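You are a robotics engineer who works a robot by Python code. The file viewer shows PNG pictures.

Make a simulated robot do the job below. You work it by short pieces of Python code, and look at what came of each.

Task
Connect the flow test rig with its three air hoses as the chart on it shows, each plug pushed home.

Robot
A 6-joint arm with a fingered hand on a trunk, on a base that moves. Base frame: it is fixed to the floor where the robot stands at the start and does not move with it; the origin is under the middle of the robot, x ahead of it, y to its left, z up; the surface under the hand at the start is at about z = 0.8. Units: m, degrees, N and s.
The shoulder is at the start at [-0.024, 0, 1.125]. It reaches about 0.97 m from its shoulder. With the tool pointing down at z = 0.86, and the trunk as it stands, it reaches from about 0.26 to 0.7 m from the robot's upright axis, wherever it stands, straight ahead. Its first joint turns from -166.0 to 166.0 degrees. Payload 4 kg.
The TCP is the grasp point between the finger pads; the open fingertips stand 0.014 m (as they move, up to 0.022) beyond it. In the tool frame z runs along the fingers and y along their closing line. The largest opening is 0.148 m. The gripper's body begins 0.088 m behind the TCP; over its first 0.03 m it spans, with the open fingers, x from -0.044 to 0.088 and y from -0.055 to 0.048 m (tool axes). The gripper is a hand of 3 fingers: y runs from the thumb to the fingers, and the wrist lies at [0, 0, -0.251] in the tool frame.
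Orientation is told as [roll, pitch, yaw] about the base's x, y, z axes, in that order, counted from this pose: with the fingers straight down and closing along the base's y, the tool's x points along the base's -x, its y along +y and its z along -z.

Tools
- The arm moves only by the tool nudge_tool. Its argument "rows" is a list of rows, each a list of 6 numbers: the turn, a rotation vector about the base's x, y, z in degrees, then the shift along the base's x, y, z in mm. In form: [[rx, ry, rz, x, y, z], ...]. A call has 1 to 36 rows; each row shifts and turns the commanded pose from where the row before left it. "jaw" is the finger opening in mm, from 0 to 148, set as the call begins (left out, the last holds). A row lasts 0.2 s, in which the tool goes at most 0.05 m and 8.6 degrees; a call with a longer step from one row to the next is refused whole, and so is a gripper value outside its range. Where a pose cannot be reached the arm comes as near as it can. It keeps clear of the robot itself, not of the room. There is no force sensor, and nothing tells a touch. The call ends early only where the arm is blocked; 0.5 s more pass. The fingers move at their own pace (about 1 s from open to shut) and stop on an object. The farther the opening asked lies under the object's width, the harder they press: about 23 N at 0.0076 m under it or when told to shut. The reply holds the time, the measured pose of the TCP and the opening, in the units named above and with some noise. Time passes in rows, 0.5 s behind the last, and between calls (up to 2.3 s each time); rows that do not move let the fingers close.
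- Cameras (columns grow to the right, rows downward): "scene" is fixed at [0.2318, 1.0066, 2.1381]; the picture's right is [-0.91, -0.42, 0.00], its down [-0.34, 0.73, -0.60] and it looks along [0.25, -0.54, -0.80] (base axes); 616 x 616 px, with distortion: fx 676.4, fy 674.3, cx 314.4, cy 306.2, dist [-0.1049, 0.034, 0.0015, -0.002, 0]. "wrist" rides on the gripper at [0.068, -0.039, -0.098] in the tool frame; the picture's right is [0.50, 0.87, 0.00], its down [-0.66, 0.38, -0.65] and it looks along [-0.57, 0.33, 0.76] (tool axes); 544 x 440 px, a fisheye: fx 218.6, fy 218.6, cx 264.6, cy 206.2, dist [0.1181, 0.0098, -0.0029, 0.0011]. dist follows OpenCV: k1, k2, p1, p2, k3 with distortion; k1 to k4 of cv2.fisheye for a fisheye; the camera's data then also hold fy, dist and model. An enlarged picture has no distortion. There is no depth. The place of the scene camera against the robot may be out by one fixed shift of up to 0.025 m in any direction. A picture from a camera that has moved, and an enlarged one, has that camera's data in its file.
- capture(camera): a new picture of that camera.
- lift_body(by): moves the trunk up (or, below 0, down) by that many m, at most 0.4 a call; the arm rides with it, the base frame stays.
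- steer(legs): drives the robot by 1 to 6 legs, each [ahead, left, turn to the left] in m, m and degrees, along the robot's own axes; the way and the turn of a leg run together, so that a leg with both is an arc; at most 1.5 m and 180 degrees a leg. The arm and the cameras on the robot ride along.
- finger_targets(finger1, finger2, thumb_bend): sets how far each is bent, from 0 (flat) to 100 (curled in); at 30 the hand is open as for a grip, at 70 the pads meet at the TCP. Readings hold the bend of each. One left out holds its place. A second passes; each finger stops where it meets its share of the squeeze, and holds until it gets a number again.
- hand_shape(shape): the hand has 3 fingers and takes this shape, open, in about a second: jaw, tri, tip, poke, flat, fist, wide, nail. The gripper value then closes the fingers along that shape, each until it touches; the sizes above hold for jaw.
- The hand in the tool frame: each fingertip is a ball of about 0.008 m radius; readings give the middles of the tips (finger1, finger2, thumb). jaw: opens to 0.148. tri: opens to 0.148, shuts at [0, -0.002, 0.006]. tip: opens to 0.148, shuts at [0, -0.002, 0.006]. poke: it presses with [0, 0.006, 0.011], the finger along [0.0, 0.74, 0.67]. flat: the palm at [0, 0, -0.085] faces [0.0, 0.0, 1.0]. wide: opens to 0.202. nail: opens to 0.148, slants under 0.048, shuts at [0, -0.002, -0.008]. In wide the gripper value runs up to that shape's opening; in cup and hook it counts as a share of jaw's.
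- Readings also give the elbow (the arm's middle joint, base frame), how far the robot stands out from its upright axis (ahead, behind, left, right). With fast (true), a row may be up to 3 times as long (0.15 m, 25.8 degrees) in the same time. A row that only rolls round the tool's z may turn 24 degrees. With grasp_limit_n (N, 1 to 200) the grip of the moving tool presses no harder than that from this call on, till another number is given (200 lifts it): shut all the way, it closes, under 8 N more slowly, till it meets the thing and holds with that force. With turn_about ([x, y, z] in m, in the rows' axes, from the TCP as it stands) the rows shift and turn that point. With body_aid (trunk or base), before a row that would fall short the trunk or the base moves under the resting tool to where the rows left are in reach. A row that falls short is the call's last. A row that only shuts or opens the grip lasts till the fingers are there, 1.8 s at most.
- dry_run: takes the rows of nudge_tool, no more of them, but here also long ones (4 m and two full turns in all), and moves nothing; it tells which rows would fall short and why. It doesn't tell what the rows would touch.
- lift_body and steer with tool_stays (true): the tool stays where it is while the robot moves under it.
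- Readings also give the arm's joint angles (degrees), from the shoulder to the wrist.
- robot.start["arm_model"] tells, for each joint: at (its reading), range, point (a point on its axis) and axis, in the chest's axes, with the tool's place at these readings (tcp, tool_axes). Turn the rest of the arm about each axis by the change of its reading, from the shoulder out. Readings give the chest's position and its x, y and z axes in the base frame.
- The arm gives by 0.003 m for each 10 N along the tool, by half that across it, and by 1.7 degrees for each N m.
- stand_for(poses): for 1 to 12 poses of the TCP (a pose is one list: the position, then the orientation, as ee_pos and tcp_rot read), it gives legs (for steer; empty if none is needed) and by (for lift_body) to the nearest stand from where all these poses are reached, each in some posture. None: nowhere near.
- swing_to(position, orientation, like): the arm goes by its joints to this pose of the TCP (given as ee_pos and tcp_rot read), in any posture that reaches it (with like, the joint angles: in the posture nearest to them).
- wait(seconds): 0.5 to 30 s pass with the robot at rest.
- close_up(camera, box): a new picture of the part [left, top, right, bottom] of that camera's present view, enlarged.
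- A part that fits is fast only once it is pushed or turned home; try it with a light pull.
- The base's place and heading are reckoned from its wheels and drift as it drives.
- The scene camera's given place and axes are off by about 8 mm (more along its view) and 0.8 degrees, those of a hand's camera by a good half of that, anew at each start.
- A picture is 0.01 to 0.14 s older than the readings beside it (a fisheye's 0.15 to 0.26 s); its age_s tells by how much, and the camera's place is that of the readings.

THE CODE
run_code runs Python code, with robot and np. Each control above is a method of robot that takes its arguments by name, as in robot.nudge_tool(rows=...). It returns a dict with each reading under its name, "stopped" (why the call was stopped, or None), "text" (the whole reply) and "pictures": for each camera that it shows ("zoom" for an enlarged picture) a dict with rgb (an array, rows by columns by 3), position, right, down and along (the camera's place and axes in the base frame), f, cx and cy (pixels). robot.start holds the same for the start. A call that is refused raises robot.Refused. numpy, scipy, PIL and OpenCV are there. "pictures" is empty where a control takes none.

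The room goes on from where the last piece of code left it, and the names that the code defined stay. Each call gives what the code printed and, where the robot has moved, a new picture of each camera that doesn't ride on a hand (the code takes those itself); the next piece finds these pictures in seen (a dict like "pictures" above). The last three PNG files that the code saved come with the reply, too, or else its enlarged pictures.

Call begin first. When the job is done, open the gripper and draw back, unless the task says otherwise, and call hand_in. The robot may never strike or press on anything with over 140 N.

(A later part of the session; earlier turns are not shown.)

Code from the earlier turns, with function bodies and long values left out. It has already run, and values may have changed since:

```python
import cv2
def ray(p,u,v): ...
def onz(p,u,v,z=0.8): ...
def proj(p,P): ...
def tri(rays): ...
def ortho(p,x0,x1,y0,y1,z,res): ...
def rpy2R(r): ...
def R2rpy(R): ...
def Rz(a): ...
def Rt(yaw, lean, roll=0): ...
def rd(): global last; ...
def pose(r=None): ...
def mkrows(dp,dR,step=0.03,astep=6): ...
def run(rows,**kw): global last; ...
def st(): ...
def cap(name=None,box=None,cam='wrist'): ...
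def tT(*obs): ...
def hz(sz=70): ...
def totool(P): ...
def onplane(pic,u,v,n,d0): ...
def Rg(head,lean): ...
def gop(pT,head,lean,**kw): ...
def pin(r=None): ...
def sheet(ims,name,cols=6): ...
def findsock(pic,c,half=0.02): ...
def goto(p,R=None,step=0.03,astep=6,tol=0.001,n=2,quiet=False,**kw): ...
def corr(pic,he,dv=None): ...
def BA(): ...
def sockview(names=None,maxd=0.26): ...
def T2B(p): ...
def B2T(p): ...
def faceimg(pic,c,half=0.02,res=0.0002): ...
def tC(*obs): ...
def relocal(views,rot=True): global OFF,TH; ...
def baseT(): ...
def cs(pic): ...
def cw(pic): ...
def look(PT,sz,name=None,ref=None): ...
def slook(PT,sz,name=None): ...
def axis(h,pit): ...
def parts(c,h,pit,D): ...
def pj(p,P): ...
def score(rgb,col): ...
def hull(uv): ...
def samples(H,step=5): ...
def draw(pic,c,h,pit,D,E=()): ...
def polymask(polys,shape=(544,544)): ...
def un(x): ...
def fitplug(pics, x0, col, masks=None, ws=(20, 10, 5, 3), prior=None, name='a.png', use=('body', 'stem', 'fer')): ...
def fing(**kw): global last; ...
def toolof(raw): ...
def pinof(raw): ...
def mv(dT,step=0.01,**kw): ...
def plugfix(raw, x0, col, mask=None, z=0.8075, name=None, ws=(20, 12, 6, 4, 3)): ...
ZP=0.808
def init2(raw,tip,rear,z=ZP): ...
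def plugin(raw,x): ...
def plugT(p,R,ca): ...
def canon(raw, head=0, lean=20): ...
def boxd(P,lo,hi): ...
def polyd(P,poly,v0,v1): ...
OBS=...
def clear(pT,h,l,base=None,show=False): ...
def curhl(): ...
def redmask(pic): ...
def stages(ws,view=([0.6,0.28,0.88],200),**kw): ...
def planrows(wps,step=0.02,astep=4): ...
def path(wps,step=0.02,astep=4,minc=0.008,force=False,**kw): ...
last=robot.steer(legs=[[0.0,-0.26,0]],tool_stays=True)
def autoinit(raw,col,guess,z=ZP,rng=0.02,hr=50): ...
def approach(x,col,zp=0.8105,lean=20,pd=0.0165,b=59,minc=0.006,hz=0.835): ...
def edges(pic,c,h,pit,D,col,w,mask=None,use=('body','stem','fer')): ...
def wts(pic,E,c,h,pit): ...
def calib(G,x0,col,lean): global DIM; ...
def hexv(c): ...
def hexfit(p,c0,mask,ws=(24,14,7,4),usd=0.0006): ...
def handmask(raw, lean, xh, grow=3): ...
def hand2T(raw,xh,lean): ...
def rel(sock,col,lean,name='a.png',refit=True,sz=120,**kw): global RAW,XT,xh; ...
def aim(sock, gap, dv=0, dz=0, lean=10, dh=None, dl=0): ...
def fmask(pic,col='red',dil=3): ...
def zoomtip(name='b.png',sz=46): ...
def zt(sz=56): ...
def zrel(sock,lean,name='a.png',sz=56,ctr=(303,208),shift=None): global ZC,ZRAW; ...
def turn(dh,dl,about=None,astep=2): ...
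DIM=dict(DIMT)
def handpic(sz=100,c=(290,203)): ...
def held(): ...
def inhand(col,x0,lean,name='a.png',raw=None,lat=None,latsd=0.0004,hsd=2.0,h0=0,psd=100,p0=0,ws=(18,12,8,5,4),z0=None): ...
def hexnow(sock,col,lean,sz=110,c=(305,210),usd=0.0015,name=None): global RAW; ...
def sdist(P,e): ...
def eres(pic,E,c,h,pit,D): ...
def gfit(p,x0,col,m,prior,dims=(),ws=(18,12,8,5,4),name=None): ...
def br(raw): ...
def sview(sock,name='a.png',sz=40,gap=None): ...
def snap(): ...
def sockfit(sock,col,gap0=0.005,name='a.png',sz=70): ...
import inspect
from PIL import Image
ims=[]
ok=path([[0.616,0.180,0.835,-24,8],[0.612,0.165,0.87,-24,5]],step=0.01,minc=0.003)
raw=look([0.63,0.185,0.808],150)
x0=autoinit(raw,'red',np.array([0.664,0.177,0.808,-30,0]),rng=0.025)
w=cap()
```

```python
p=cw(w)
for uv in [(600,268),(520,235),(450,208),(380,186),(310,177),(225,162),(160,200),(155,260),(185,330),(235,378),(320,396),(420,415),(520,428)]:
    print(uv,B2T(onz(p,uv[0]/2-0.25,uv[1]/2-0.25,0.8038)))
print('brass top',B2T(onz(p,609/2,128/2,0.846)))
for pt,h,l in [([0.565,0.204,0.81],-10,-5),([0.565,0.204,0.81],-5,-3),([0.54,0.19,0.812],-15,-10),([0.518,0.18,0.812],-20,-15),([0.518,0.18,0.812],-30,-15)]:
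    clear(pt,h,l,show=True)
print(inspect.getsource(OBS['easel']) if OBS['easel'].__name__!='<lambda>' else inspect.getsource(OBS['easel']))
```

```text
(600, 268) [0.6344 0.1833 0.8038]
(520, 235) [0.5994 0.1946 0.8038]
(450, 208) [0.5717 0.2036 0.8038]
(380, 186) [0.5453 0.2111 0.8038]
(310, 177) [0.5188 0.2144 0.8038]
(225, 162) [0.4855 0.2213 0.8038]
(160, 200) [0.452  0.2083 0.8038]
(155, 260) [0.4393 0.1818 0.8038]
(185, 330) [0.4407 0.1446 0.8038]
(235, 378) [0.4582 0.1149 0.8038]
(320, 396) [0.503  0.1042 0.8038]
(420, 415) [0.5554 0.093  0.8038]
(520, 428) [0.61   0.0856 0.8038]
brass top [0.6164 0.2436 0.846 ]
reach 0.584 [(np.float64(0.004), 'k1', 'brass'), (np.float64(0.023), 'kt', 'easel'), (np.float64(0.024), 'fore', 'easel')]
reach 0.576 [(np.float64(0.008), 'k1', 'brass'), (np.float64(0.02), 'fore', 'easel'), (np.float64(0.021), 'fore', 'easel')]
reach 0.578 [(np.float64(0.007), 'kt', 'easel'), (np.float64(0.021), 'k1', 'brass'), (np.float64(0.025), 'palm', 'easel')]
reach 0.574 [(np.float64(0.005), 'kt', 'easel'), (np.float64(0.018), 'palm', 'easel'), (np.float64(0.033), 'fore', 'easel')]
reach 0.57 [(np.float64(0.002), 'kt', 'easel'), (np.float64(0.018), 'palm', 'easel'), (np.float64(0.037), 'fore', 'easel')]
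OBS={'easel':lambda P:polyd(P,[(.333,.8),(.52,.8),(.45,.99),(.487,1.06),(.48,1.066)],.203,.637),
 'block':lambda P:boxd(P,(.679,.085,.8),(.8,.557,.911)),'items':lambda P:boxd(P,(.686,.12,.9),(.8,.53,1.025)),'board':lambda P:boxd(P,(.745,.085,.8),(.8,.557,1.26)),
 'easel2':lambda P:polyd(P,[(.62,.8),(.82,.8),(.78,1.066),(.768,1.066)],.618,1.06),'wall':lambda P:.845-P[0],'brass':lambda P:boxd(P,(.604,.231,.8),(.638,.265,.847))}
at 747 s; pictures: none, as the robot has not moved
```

```python
fing(finger1=62,finger2=62)
ok=path([[0.57,0.20,0.865,-8,-3],[0.566,0.2052,0.825,-8,-4]],step=0.012,minc=0.004)
ims=[]
if ok:
    gop([0.566,0.2052,0.8098],-8,-4,step=0.005); snap(); print(pinof(handpic()))
    fing(finger1=70.5,finger2=70.5); rd(); snap()
    mv([-0.008,-0.002,0.003],0.004); snap()
sheet(ims,'a.png',3)
```

```text
fing [62.0, 62.0, 99.0] [[0.0197, 0.0111, 0.006], [-0.0198, 0.0115, 0.006]] None
path rows 9 min clear (np.float64(0.016), 'k1', 'brass') [ 0.566   0.2052  0.825  -8.     -4.    ] max reach 0.58
at [0.5665 0.2033 0.8253] [-8.2 -4.1] [-7.9, 45.8, 0.0, 85.7, 0.0, 44.9, 16.3] [[0.0197, 0.0111, 0.006], [-0.0198, 0.0115, 0.006]]
[0.566  0.2043 0.8092] [-8. -4.] [[0.0176, 0.0109, 0.0061], [-0.0237, 0.0126, 0.0061]]
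[0.5649 0.2026 0.8103]
fing [68.0, 63.0, 100.0] [[0.0093, 0.0061, 0.0083], [-0.0171, 0.0102, 0.0066]] None
[0.5666 0.2041 0.8105] [-7.8 -3.9] [[0.0093, 0.0061, 0.0083], [-0.0172, 0.0101, 0.008]]
[0.5566 0.2018 0.8128] [-7.8 -4. ] [[0.0049, 0.0053, 0.009], [-0.0166, 0.0091, 0.0086]]
at 757 s; pictures: scene, a.png
```

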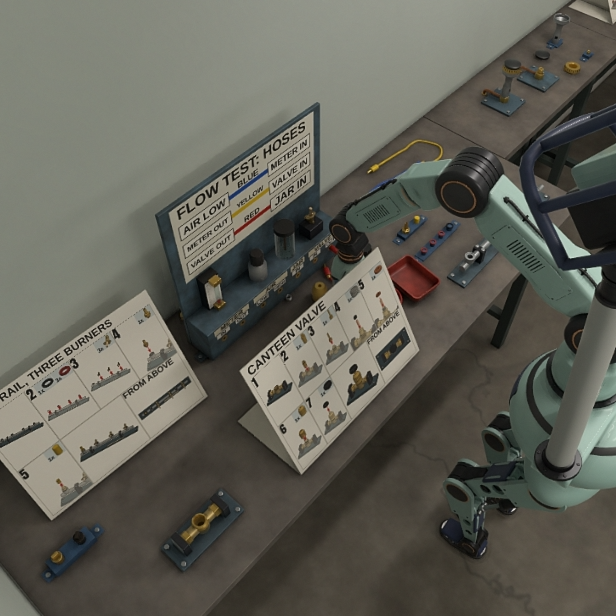

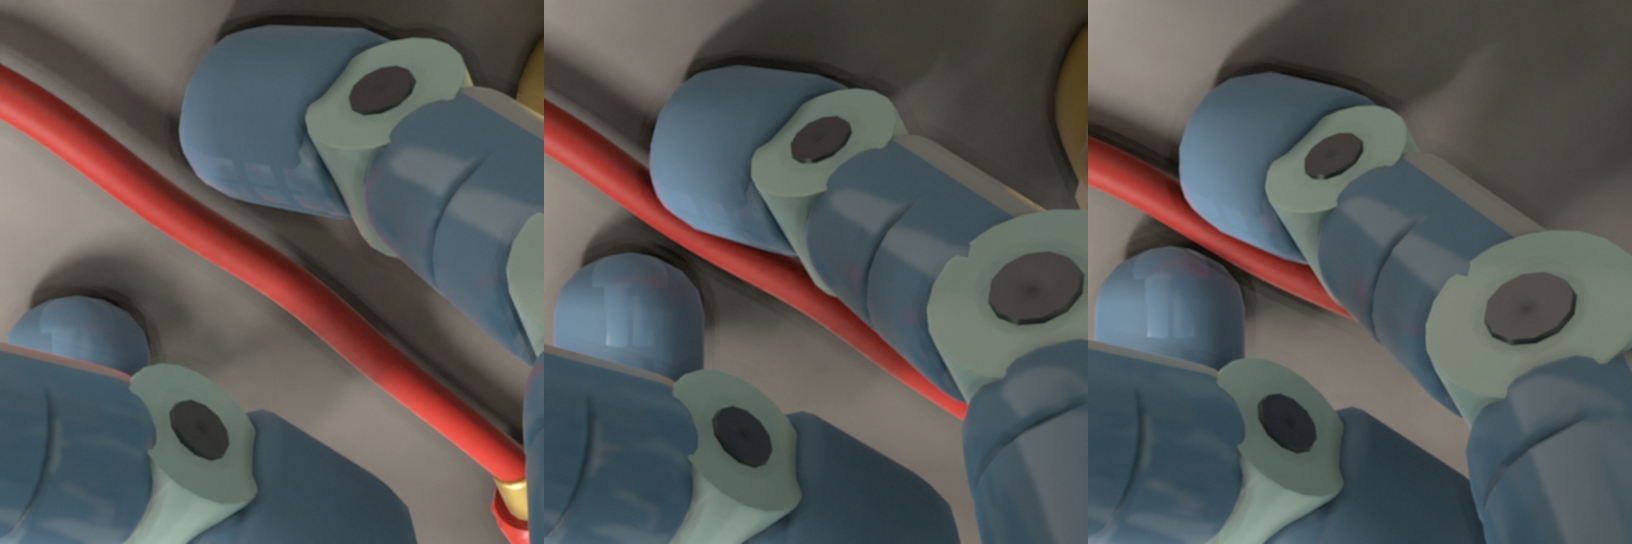

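```python
fing(finger1=62,finger2=62)
ims=[]
gop([0.563,0.2035,0.816],-12,-4,step=0.005); snap()
gop([0.563,0.2035,0.811],-12,-4,step=0.003,n=1); snap(); print(pinof(handpic()))
fing(finger1=71,finger2=71); rd(); snap()
mv([-0.008,-0.002,0.0005],0.004); snap()
sheet(ims,'a.png',4)
```

```text
fing [62.0, 63.0, 100.0] [[0.0201, 0.0124, 0.0064], [-0.0166, 0.0091, 0.0086]] None
[0.5634 0.2042 0.8162] [-12.1  -3.9] [[0.0193, 0.0118, 0.0062], [-0.0194, 0.0108, 0.0058]]
[0.5625 0.202  0.81  ] [-12.1  -4.3] [[0.0193, 0.0118, 0.0062], [-0.0194, 0.0108, 0.0058]]
[0.5648 0.2021 0.811 ]
fing [69.0, 69.0, 100.0] [[0.0089, 0.0024, 0.0065], [-0.0093, 0.0036, 0.0064]] None
[0.5625 0.202  0.81  ] [-12.1  -4.3] [[0.0089, 0.0024, 0.0065], [-0.0093, 0.0036, 0.0064]]
[0.5538 0.2003 0.8104] [-12.1  -4.3] [[0.0089, 0.0024, 0.0065], [-0.0093, 0.0036, 0.0064]]
at 764 s; pictures: scene
```

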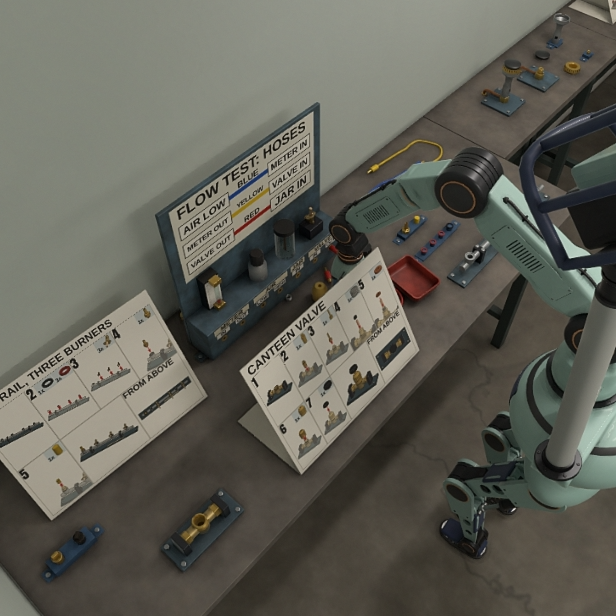

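```python
sheet(ims,'a.png',2)
```

```text
at 764 s; pictures: a.png
```

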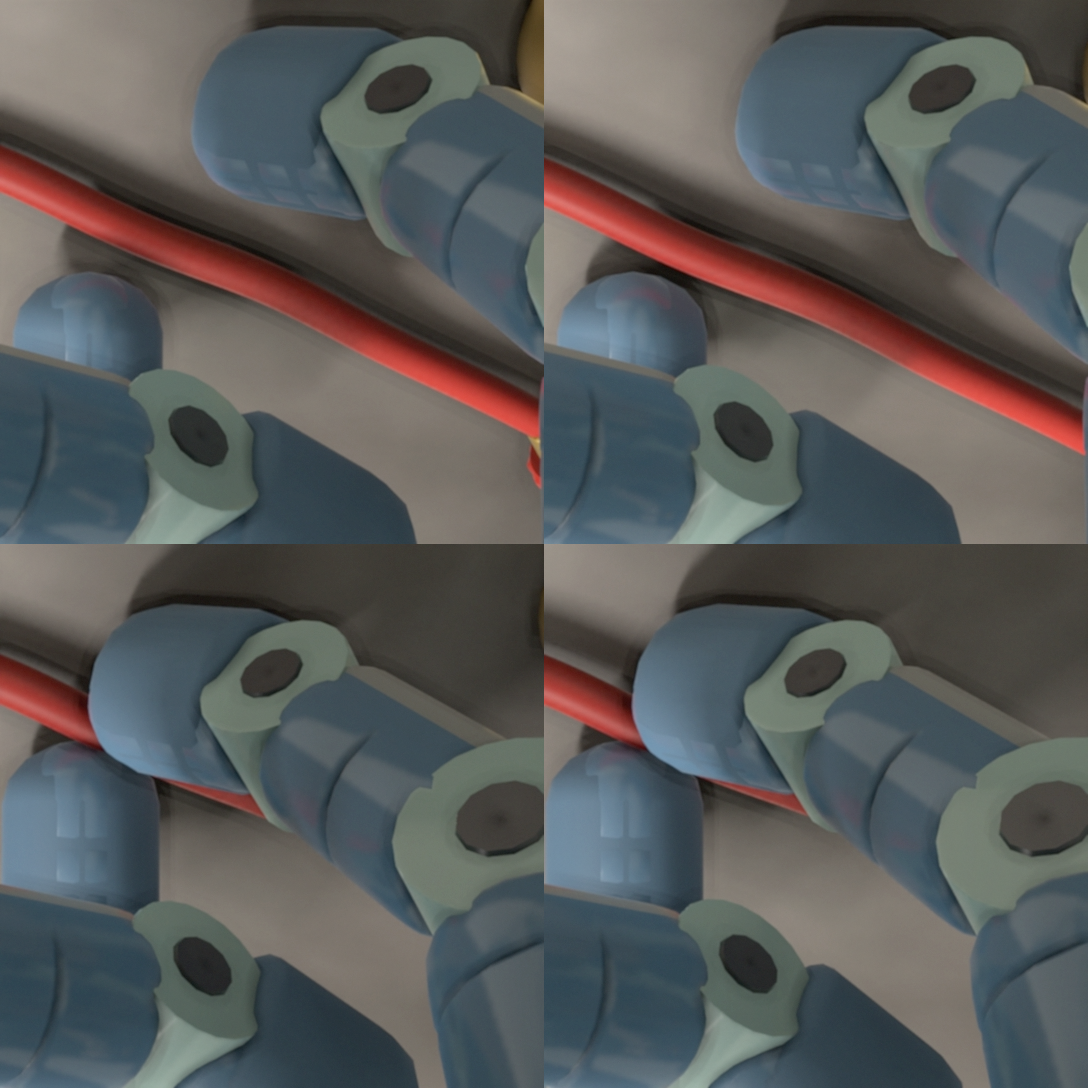

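```python
ims=[]
ims.append(br(cap(None,[230,130,430,330])))
path([[0.54,0.195,0.813,-12,-9]],step=0.005,astep=2,minc=0.003); ims.append(br(cap(None,[230,130,430,330])))
path([[0.522,0.188,0.815,-12,-15]],step=0.005,astep=2,minc=0.003); ims.append(br(cap(None,[230,130,430,330])))
sheet(ims,'a.png',3)
w=cap(); Image.fromarray(br(w)).resize((1088,880)).save('w.png')
```

```text
path rows 4 min clear (np.float64(0.005), 'kt', 'easel') [  0.54    0.195   0.813 -12.     -9.   ] max reach 0.575
at [0.5414 0.1963 0.8155] [-12.   -8.8] [-6.6, 46.5, 0.0, 87.1, 2.5, 47.3, 17.1] [[0.0089, 0.0024, 0.0065], [-0.0093, 0.0036, 0.0064]]
path rows 5 min clear (np.float64(0.001), 'kt', 'easel') [  0.5297   0.1913   0.8152 -12.015  -12.52  ] max reach 0.582
NOT RUN
at 765 s; pictures: scene, a.png, w.png
```

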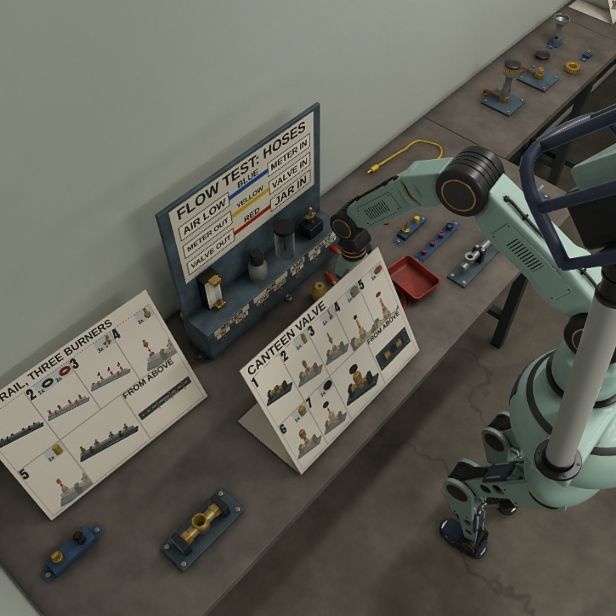

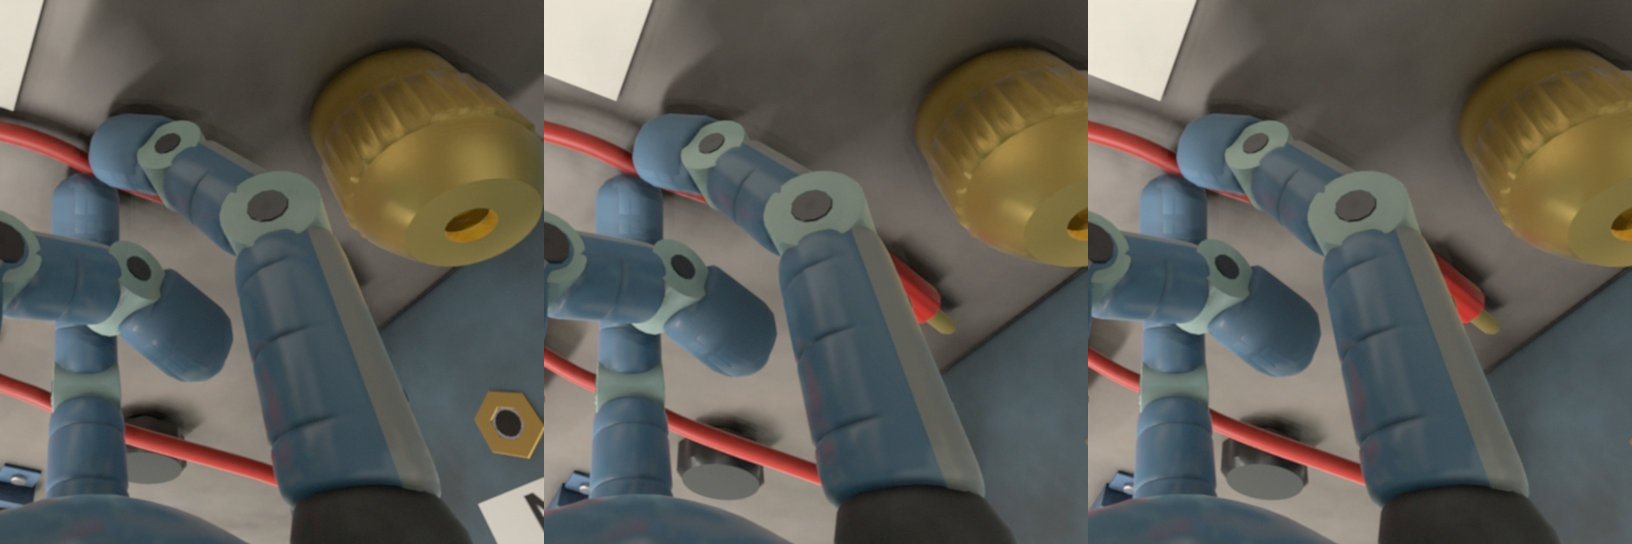

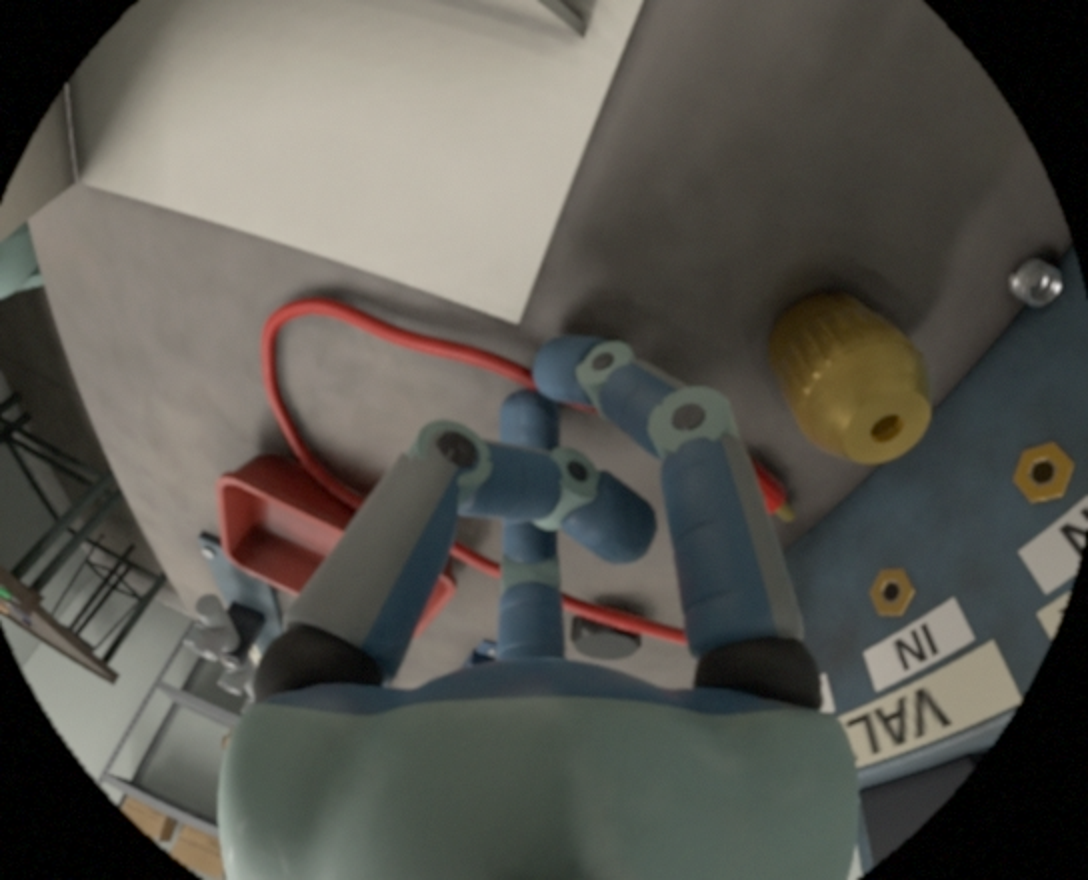

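```python
clear([0.516,0.185,0.815],-12,-16,show=True)
ok=path([[0.516,0.185,0.8145,-12,-16]],step=0.005,astep=2,minc=-0.002)
mv([0,0,-0.002],0.002)
fing(finger1=62,finger2=62)
ok=path([[0.525,0.182,0.84,-12,-14],[0.575,0.175,0.865,-12,0]],step=0.012,minc=-0.002)
fing(finger1=58,finger2=58)
raw=look([0.61,0.18,0.808],130)
x0=autoinit(raw,'red',np.array([0.625,0.177,0.808,-15,0]),rng=0.025); print(x0)
xB=plugfix(raw,x0,'red',fmask(raw,'red'),ZP,name='a.png')
w=cap(); Image.fromarray(br(w)).resize((1088,880)).save('w.png')
```

```text
reach 0.58 [(np.float64(0.003), 'kt', 'easel'), (np.float64(0.016), 'palm', 'easel'), (np.float64(0.026), 'cam', 'easel')]
path rows 6 min clear (np.float64(0.0), 'kt', 'easel') [  0.5245   0.1888   0.8148 -12.0125 -13.6   ] max reach 0.58
at [0.5163 0.1849 0.8134] [-12.  -16.1] [-4.8, 47.7, 0.0, 85.8, 5.2, 54.5, 13.5] [[0.0089, 0.0024, 0.0065], [-0.0093, 0.0036, 0.0064]]
fing [62.0, 62.0, 100.0] [[0.0205, 0.0107, 0.0067], [-0.0206, 0.011, 0.0067]] None
path rows 8 min clear (np.float64(0.004), 'kt', 'easel') [  0.5181   0.1845   0.8204 -12.0249 -15.4001] max reach 0.579
at [0.576  0.1752 0.8647] [-11.6   0. ] [-5.6, 40.3, 0.0, 89.0, -1.4, 43.2, 18.4] [[0.0205, 0.0107, 0.0067], [-0.0206, 0.011, 0.0067]]
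fing [57.0, 57.0, 100.0] [[0.0274, 0.0164, 0.0068], [-0.0279, 0.0164, 0.0067]] None
[  0.633   0.194   0.808 -62.      0.   ]
plug [0.6292 0.1929 0.808 ] -82.71569651749607 n 21 med 0.4438611109036401 mean -0.3786466857887264
at 773 s; pictures: scene, a.png, w.png
```

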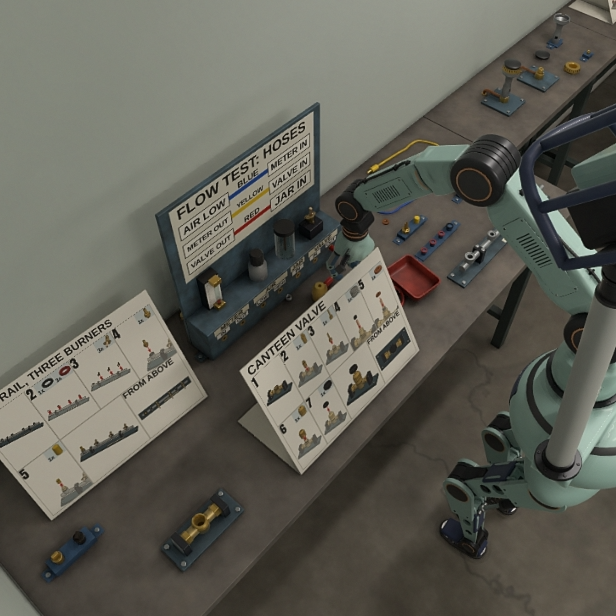

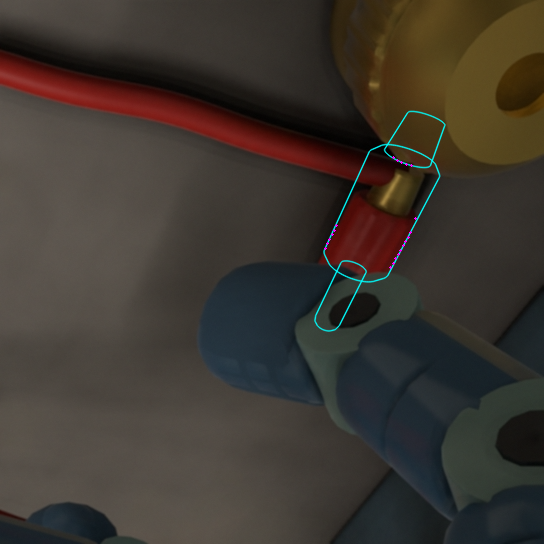

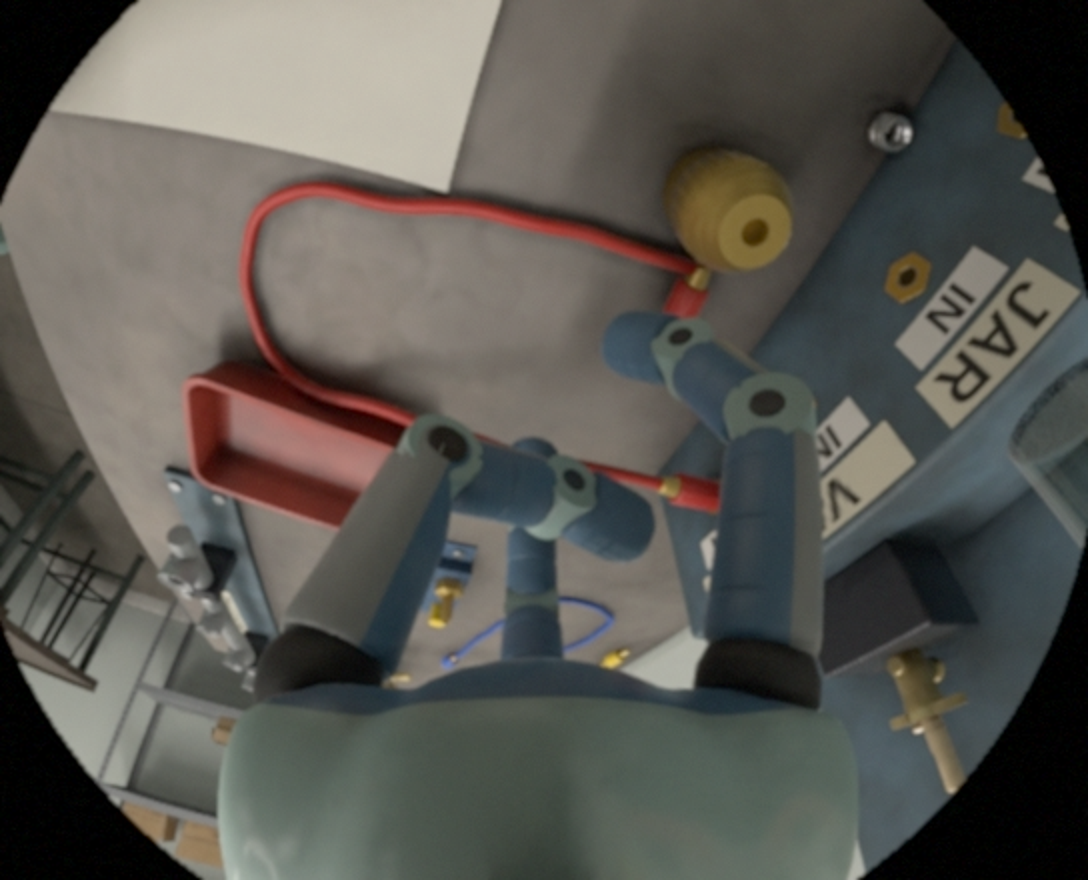

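```python
p=cw(w)
for uv in [(690,268),(600,240),(540,224),(470,208),(400,204),(320,190),(260,215),(245,280)]:
    print(uv,B2T(onz(p,uv[0]/2-0.25,uv[1]/2-0.25,0.8038)))
print('brass top',B2T(onz(p,755/2,232/2,0.846)))
for pt,h,l in [([0.56,0.204,0.811],2,-4),([0.555,0.204,0.811],2,-6)]:
    clear(pt,h,l,show=True)
```

```text
(690, 268) [0.624  0.2129 0.8038]
(600, 240) [0.5833 0.21   0.8038]
(540, 224) [0.5585 0.208  0.8038]
(470, 208) [0.5307 0.2055 0.8038]
(400, 204) [0.5039 0.1991 0.8038]
(320, 190) [0.4711 0.1964 0.8038]
(260, 215) [0.4454 0.1798 0.8038]
(245, 280) [0.4374 0.1467 0.8038]
brass top [0.617  0.2427 0.846 ]
reach 0.575 [(np.float64(0.017), 'k1', 'brass'), (np.float64(0.017), 'kt', 'easel'), (np.float64(0.018), 'cam', 'easel')]
reach 0.579 [(np.float64(0.015), 'kt', 'easel'), (np.float64(0.018), 'cam', 'easel'), (np.float64(0.02), 'k1', 'brass')]
at 773 s; pictures: none, as the robot has not moved
```

```python
def wide(): return br(cap(None,[250,130,450,330]))
fing(finger1=62,finger2=62)
ok=path([[0.563,0.208,0.85,3,-4],[0.563,0.2082,0.82,3,-5]],step=0.012,minc=0.004)
ims=[]
gop([0.563,0.2082,0.816],3,-5,step=0.004)
gop([0.563,0.2082,0.8112],3,-5,step=0.003,n=1); snap(); print(pinof(handpic()))
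fing(finger1=71,finger2=71); rd(); snap()
if held() and abs(last['fingertips'][0][0]+last['fingertips'][1][0])<0.004:
    for q in [[0.553,0.205,0.8125,3,-8],[0.545,0.196,0.8125,3,-10],[0.542,0.186,0.8125,3,-11]]:
        path([q],step=0.004,astep=2,minc=-0.002); ims.append(wide())
sheet(ims,'a.png',3)
```

```text
fing [62.0, 62.0, 100.0] [[0.0191, 0.0112, 0.0058], [-0.0199, 0.0118, 0.0062]] None
path rows 7 min clear (np.float64(0.018), 'k1', 'brass') [ 0.563   0.2082  0.82    3.     -5.    ] max reach 0.582
at [0.5622 0.2071 0.8204] [ 3.1 -5. ] [-8.4, 46.5, 0.0, 85.3, -0.9, 45.5, 6.3] [[0.0191, 0.0112, 0.0058], [-0.0199, 0.0118, 0.0062]]
[0.5632 0.2071 0.8117] [ 2.5 -4.9] [[0.0191, 0.0112, 0.0058], [-0.0199, 0.0118, 0.0062]]
[0.5646 0.2062 0.8107]
fing [69.0, 69.0, 100.0] [[0.0094, 0.0043, 0.0056], [-0.0084, 0.0029, 0.006]] None
[0.5631 0.2071 0.8117] [ 2.5 -4.9] [[0.0094, 0.0043, 0.0056], [-0.0084, 0.0029, 0.006]]
path rows 3 min clear (np.float64(0.015), 'kt', 'easel') [ 0.553   0.205   0.8125  3.     -8.    ] max reach 0.586
at [0.5542 0.2062 0.8108] [ 3.1 -8.2] [-8.2, 48.4, 0.0, 83.5, -0.4, 48.8, 5.7] [[0.0094, 0.0043, 0.0056], [-0.0084, 0.0029, 0.006]]
path rows 4 min clear (np.float64(0.011), 'kt', 'easel') [  0.545    0.196    0.8125   3.     -10.    ] max reach 0.588
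at [0.5445 0.1954 0.8147] [ 3.  -9.7] [-7.2, 47.6, 0.0, 84.6, -0.2, 50.0, 4.7] [[0.0094, 0.0043, 0.0056], [-0.0084, 0.0029, 0.006]]
path rows 3 min clear (np.float64(0.012), 'kt', 'easel') [  0.5436   0.1922   0.8139   2.9751 -10.1333] max reach 0.586
at [0.5412 0.1863 0.8105] [  3. -11.] [-6.4, 48.1, 0.0, 84.5, -0.4, 50.9, 4.1] [[0.0094, 0.0043, 0.0056], [-0.0084, 0.0029, 0.006]]
at 787 s; pictures: scene, a.png
```

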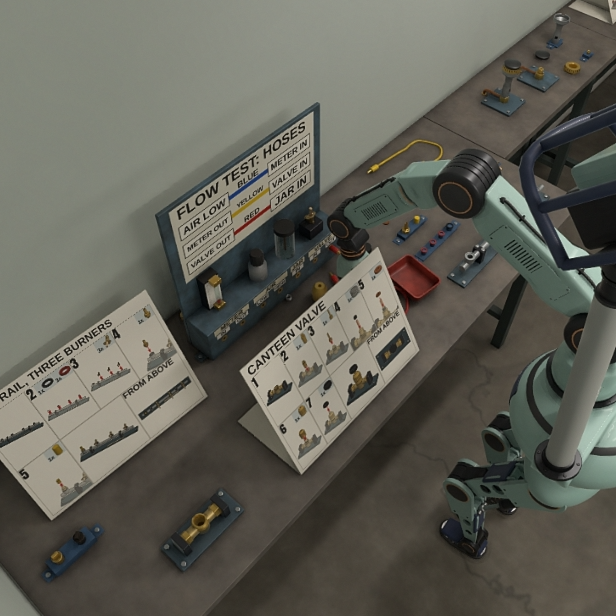

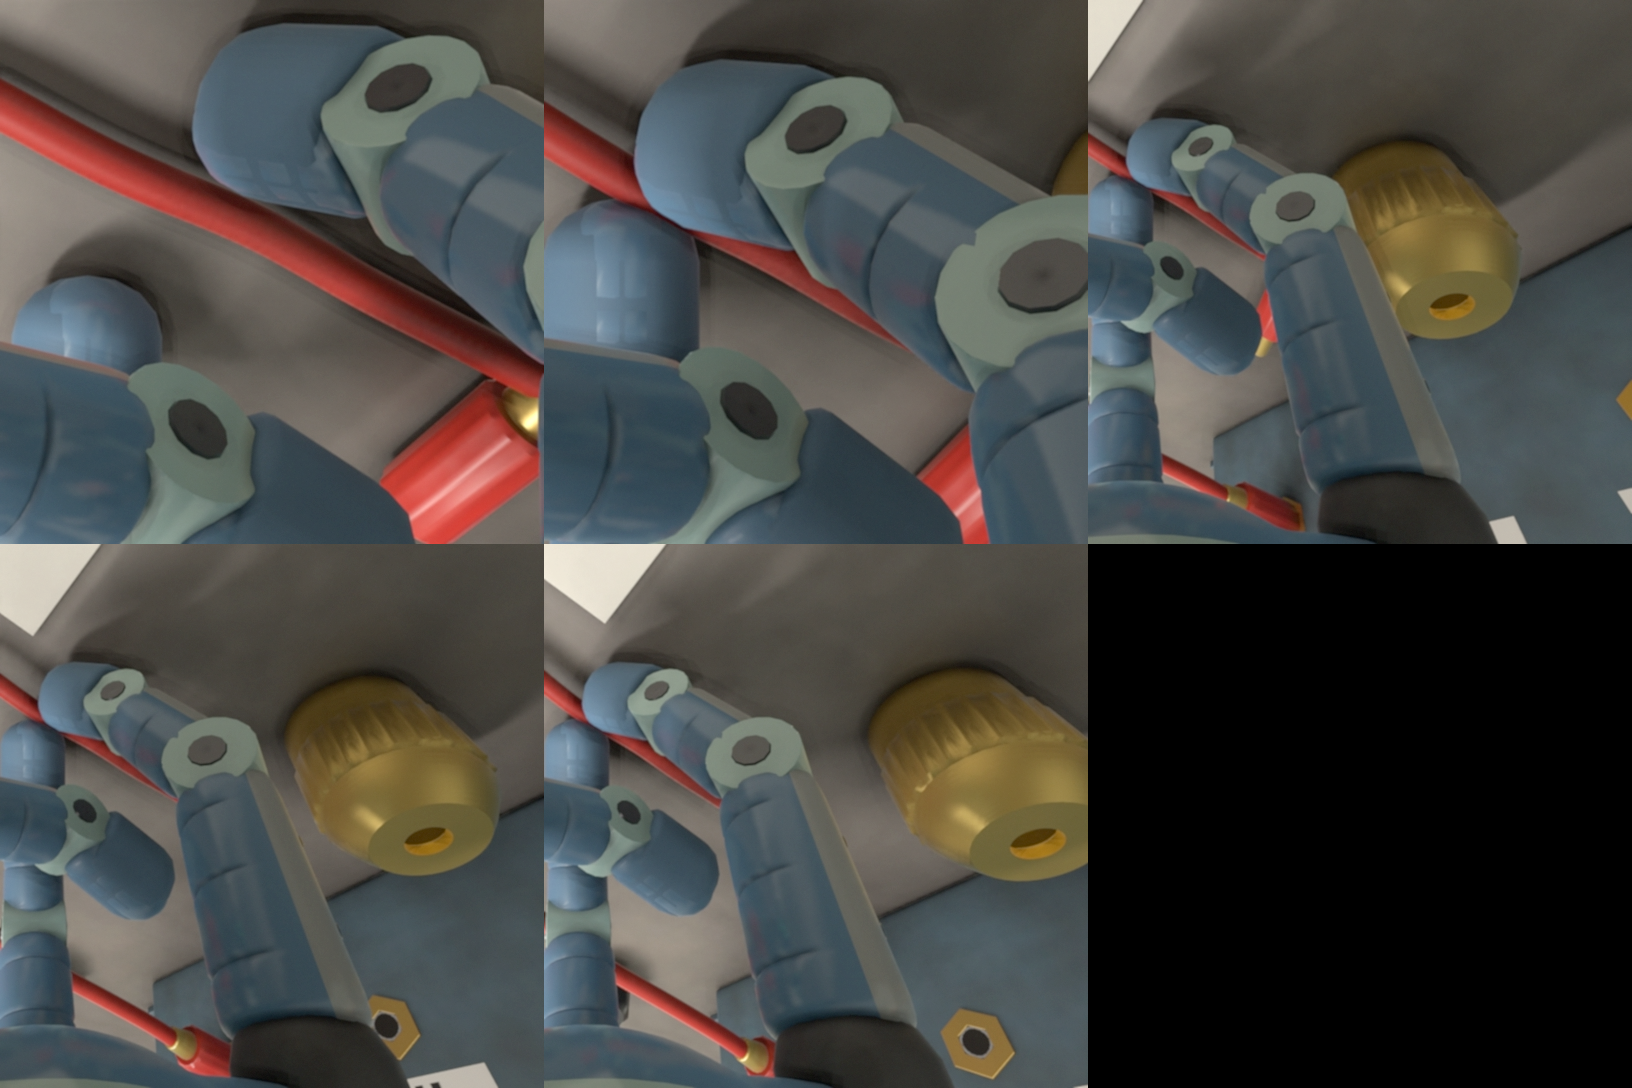

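```python
def sB(c=[0.63,0.18,0.808],sz=60,name='a.png'):
    Z=slook(c,sz); pz=cs(Z); im=br(Z).copy()
    for u in np.arange(0.58,0.69,0.02):
        for v in np.arange(0.14,0.23,0.02):
            uv=pj(pz,T2B([u,v,0.808])[None])[0]; cv2.circle(im,(int(uv[0]),int(uv[1])),2,(0,255,255),-1)
            if abs(u-0.58)<1e-6 or abs(v-0.14)<1e-6: cv2.putText(im,'%d,%d'%(round(u*100),round(v*100)),(int(uv[0])+3,int(uv[1])),0,0.4,(255,255,0),1)
    Image.fromarray(np.hstack([br(Z),im])).save(name); return Z
Z=sB()
```

```text
at 787 s; pictures: a.png
```

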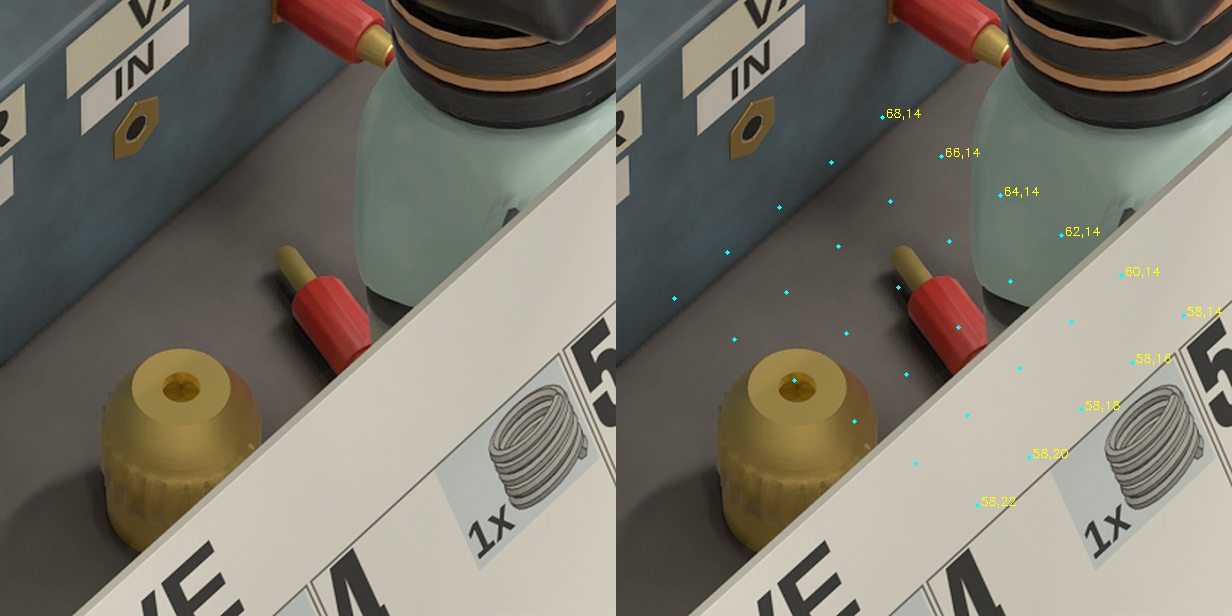

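```python
def sfit(x0):
    Z=slook([0.64,0.18,0.808],60); 
    x=plugfix(Z,x0,'red',None,ZP,ws=(25,14,7,4)); ims.append(draw(dict(cs(Z),rgb=br(Z)),x[:3],x[3],0,DIM)); return x
ims=[]
xs=sfit(np.array([0.634,0.177,0.808,-17,0]))
mv([0.003,-0.008,0.0005],0.004); xs=sfit(xs+[0.002,0.003,0,15,0])
mv([0.008,0.0,0.0],0.004); xs=sfit(xs+[0.008,0.0,0,0,0])
sheet(ims,'a.png',3); print(pin())
```

```text
plug [0.6331 0.1764 0.808 ] -19.505838942504585 n 55 med 0.6918521519798162 mean 0.09331459125818073
plug [0.6394 0.1751 0.808 ] -3.707950183583135 n 74 med 0.5241306527574281 mean -0.4304607173639109
plug [0.6473 0.1748 0.808 ] 1.5198355043070888 n 72 med 0.48212728836134744 mean -0.26297674313448377
[0.553  0.178  0.8121]
at 790 s; pictures: scene, a.png
```

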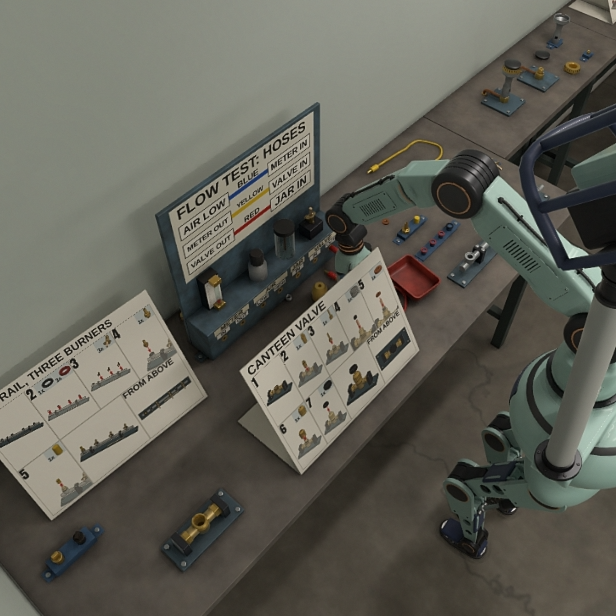

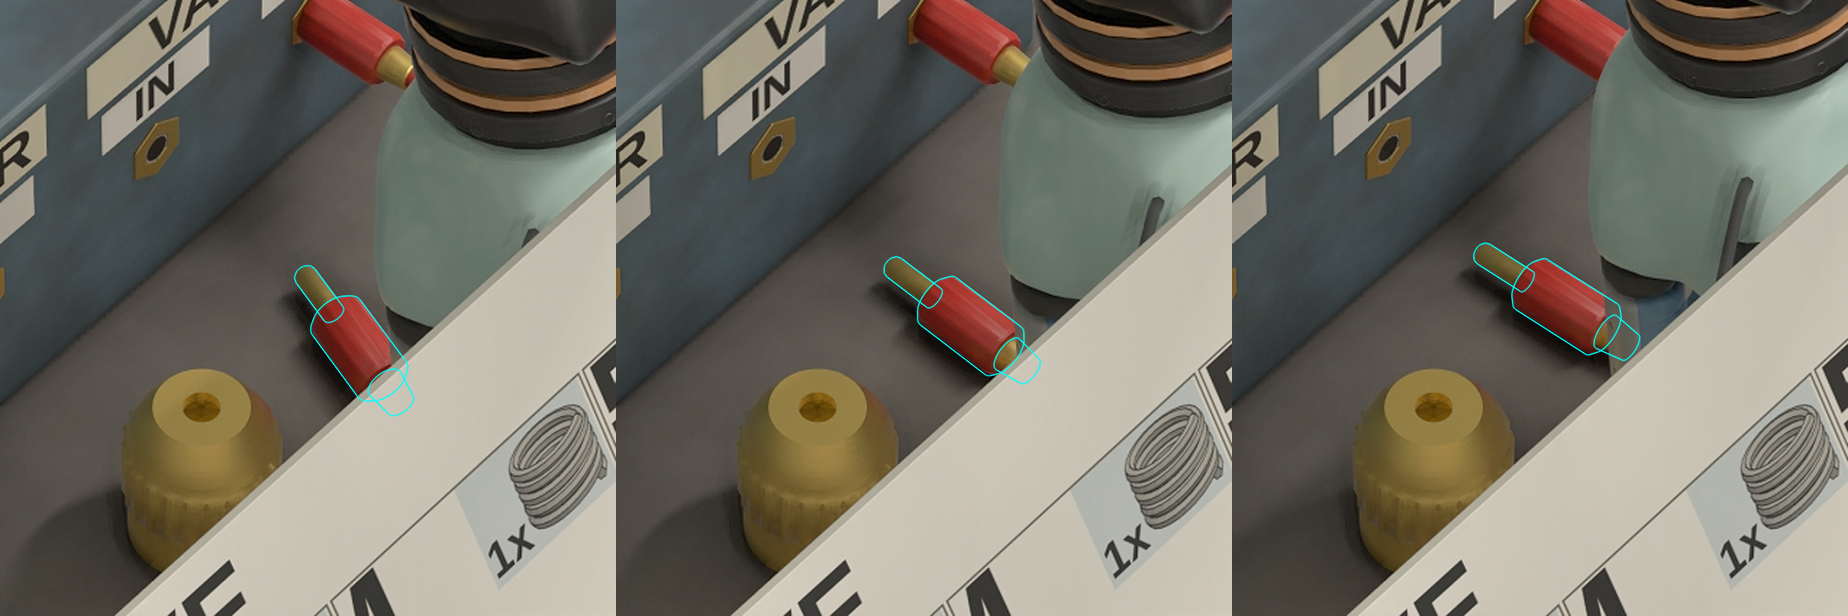

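```python
ims=[]
mv([0.003,-0.003,0.0],0.004); xs=sfit(xs+[0.003,0.001,0,7,0])
mv([0.007,0.001,0.0],0.004); xs=sfit(xs+[0.007,0.001,0,2,0])
mv([0.006,0.002,0.0],0.004); xs=sfit(xs+[0.006,0.002,0,0,0])
sheet(ims,'a.png',3); print(pin())
```

```text
plug [0.6496 0.1749 0.808 ] 4.192441711308352 n 76 med 0.6069225107616418 mean -0.242045596360844
plug [0.6556 0.1754 0.808 ] 10.888567749499213 n 75 med 0.5884980833655504 mean -0.18143147758571418
plug [0.6622 0.1767 0.808 ] 11.887735106902154 n 67 med 0.46312050457049736 mean -0.09416466358842596
[0.5692 0.1784 0.8116]
at 794 s; pictures: scene, a.png
```

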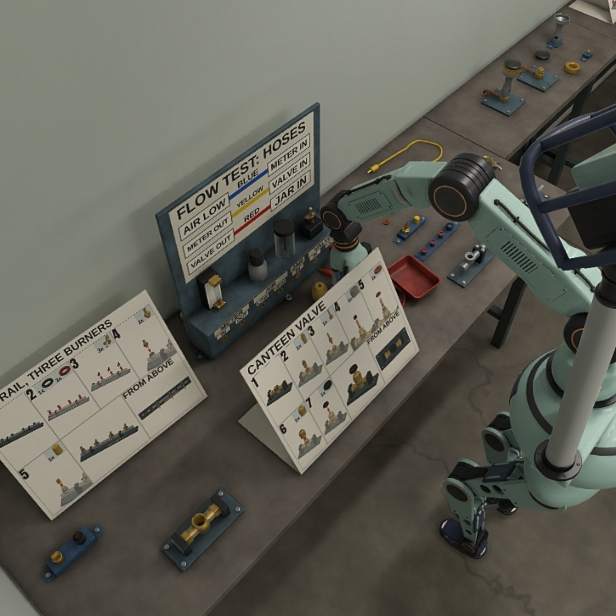

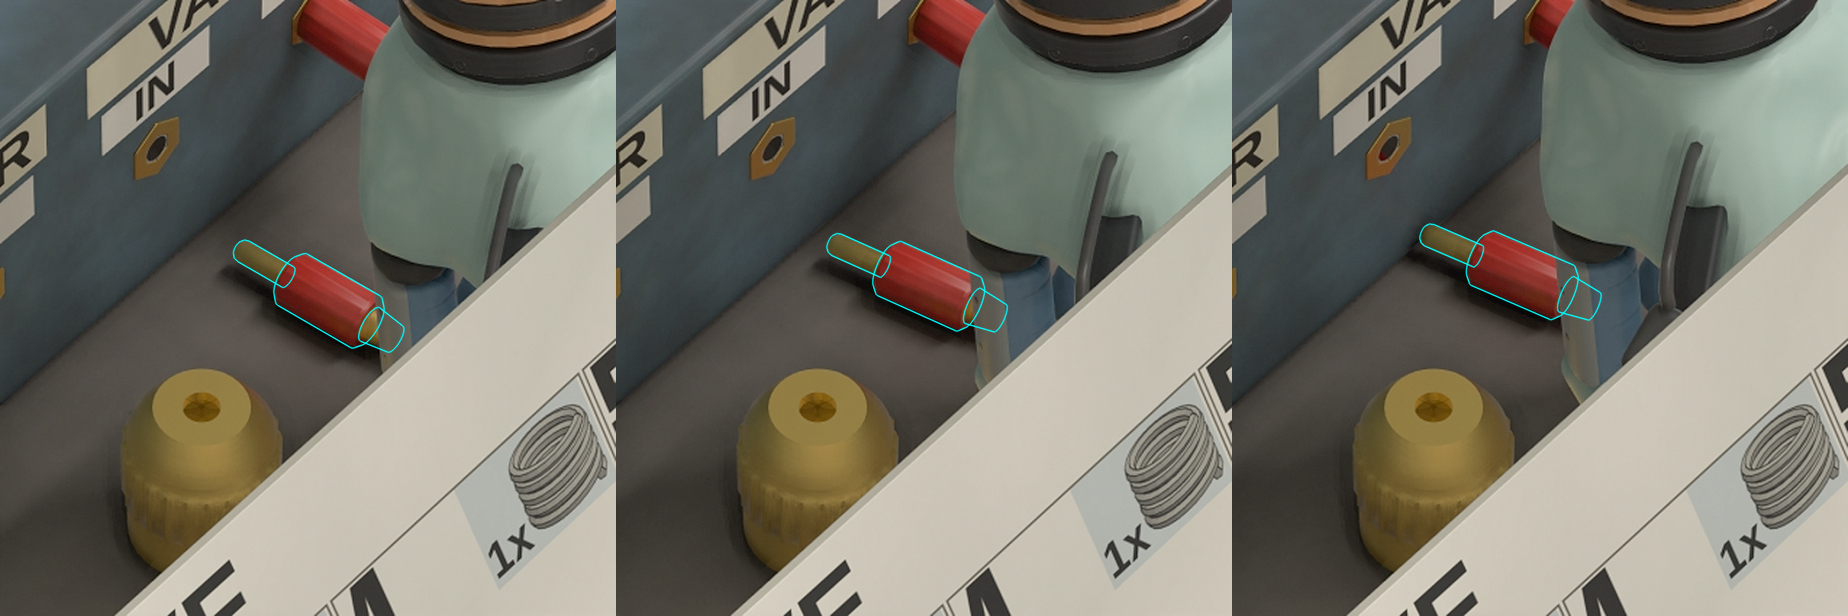

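```python
ims=[]
mv([0.001,0.013,0.0],0.004); xs=sfit(xs+[0.001,0.003,0,-14,0])
fing(finger1=66,finger2=66); rd(); xs=sfit(xs)
fing(finger1=61,finger2=61); rd()
ok=path([[0.575,0.19,0.835,0,-5],[0.61,0.178,0.862,-8,5]],step=0.012,minc=0.002)
xs=sfit(xs)
sheet(ims,'b.png',3); print(pin())
raw=look([0.645,0.183,0.808],110)
x0=autoinit(raw,'red',xs,rng=0.012); print(x0)
xB=plugfix(raw,x0,'red',fmask(raw,'red'),ZP,name='a.png')
```

```text
plug [0.6634 0.1776 0.808 ] -4.288619405447051 n 53 med 0.4633138398026375 mean 0.06575660865228239
fing [66.0, 66.0, 100.0] [[0.0129, 0.0075, 0.0057], [-0.0136, 0.0083, 0.0056]] None
plug [0.6633 0.1756 0.808 ] 2.5920864122925615 n 46 med 0.48488896192628766 mean 0.006819905662704153
fing [61.0, 61.0, 99.0] [[0.0211, 0.0123, 0.0063], [-0.0207, 0.0112, 0.0061]] None
path rows 7 min clear (np.float64(0.007), 'k1', 'brass') [ 0.5728  0.1894  0.8189  1.9751 -9.    ] max reach 0.608
at [0.6064 0.1797 0.8645] [-7.6  4.9] [-6.0, 41.9, 0.0, 86.4, -2.9, 39.4, 16.1] [[0.0211, 0.0123, 0.0063], [-0.0207, 0.0112, 0.0061]]
plug [0.6633 0.1755 0.808 ] 3.7170758322898942 n 55 med 0.37566857970992373 mean 0.03304663436727552
[0.6064 0.1797 0.8645]
[ 0.6563  0.1875  0.808  22.7171  0.    ]
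plug [0.6625 0.187  0.808 ] 15.393847896559027 n 4 med 0.2755574056311332 mean 0.007549477646861653
at 801 s; pictures: scene, b.png, a.png
```

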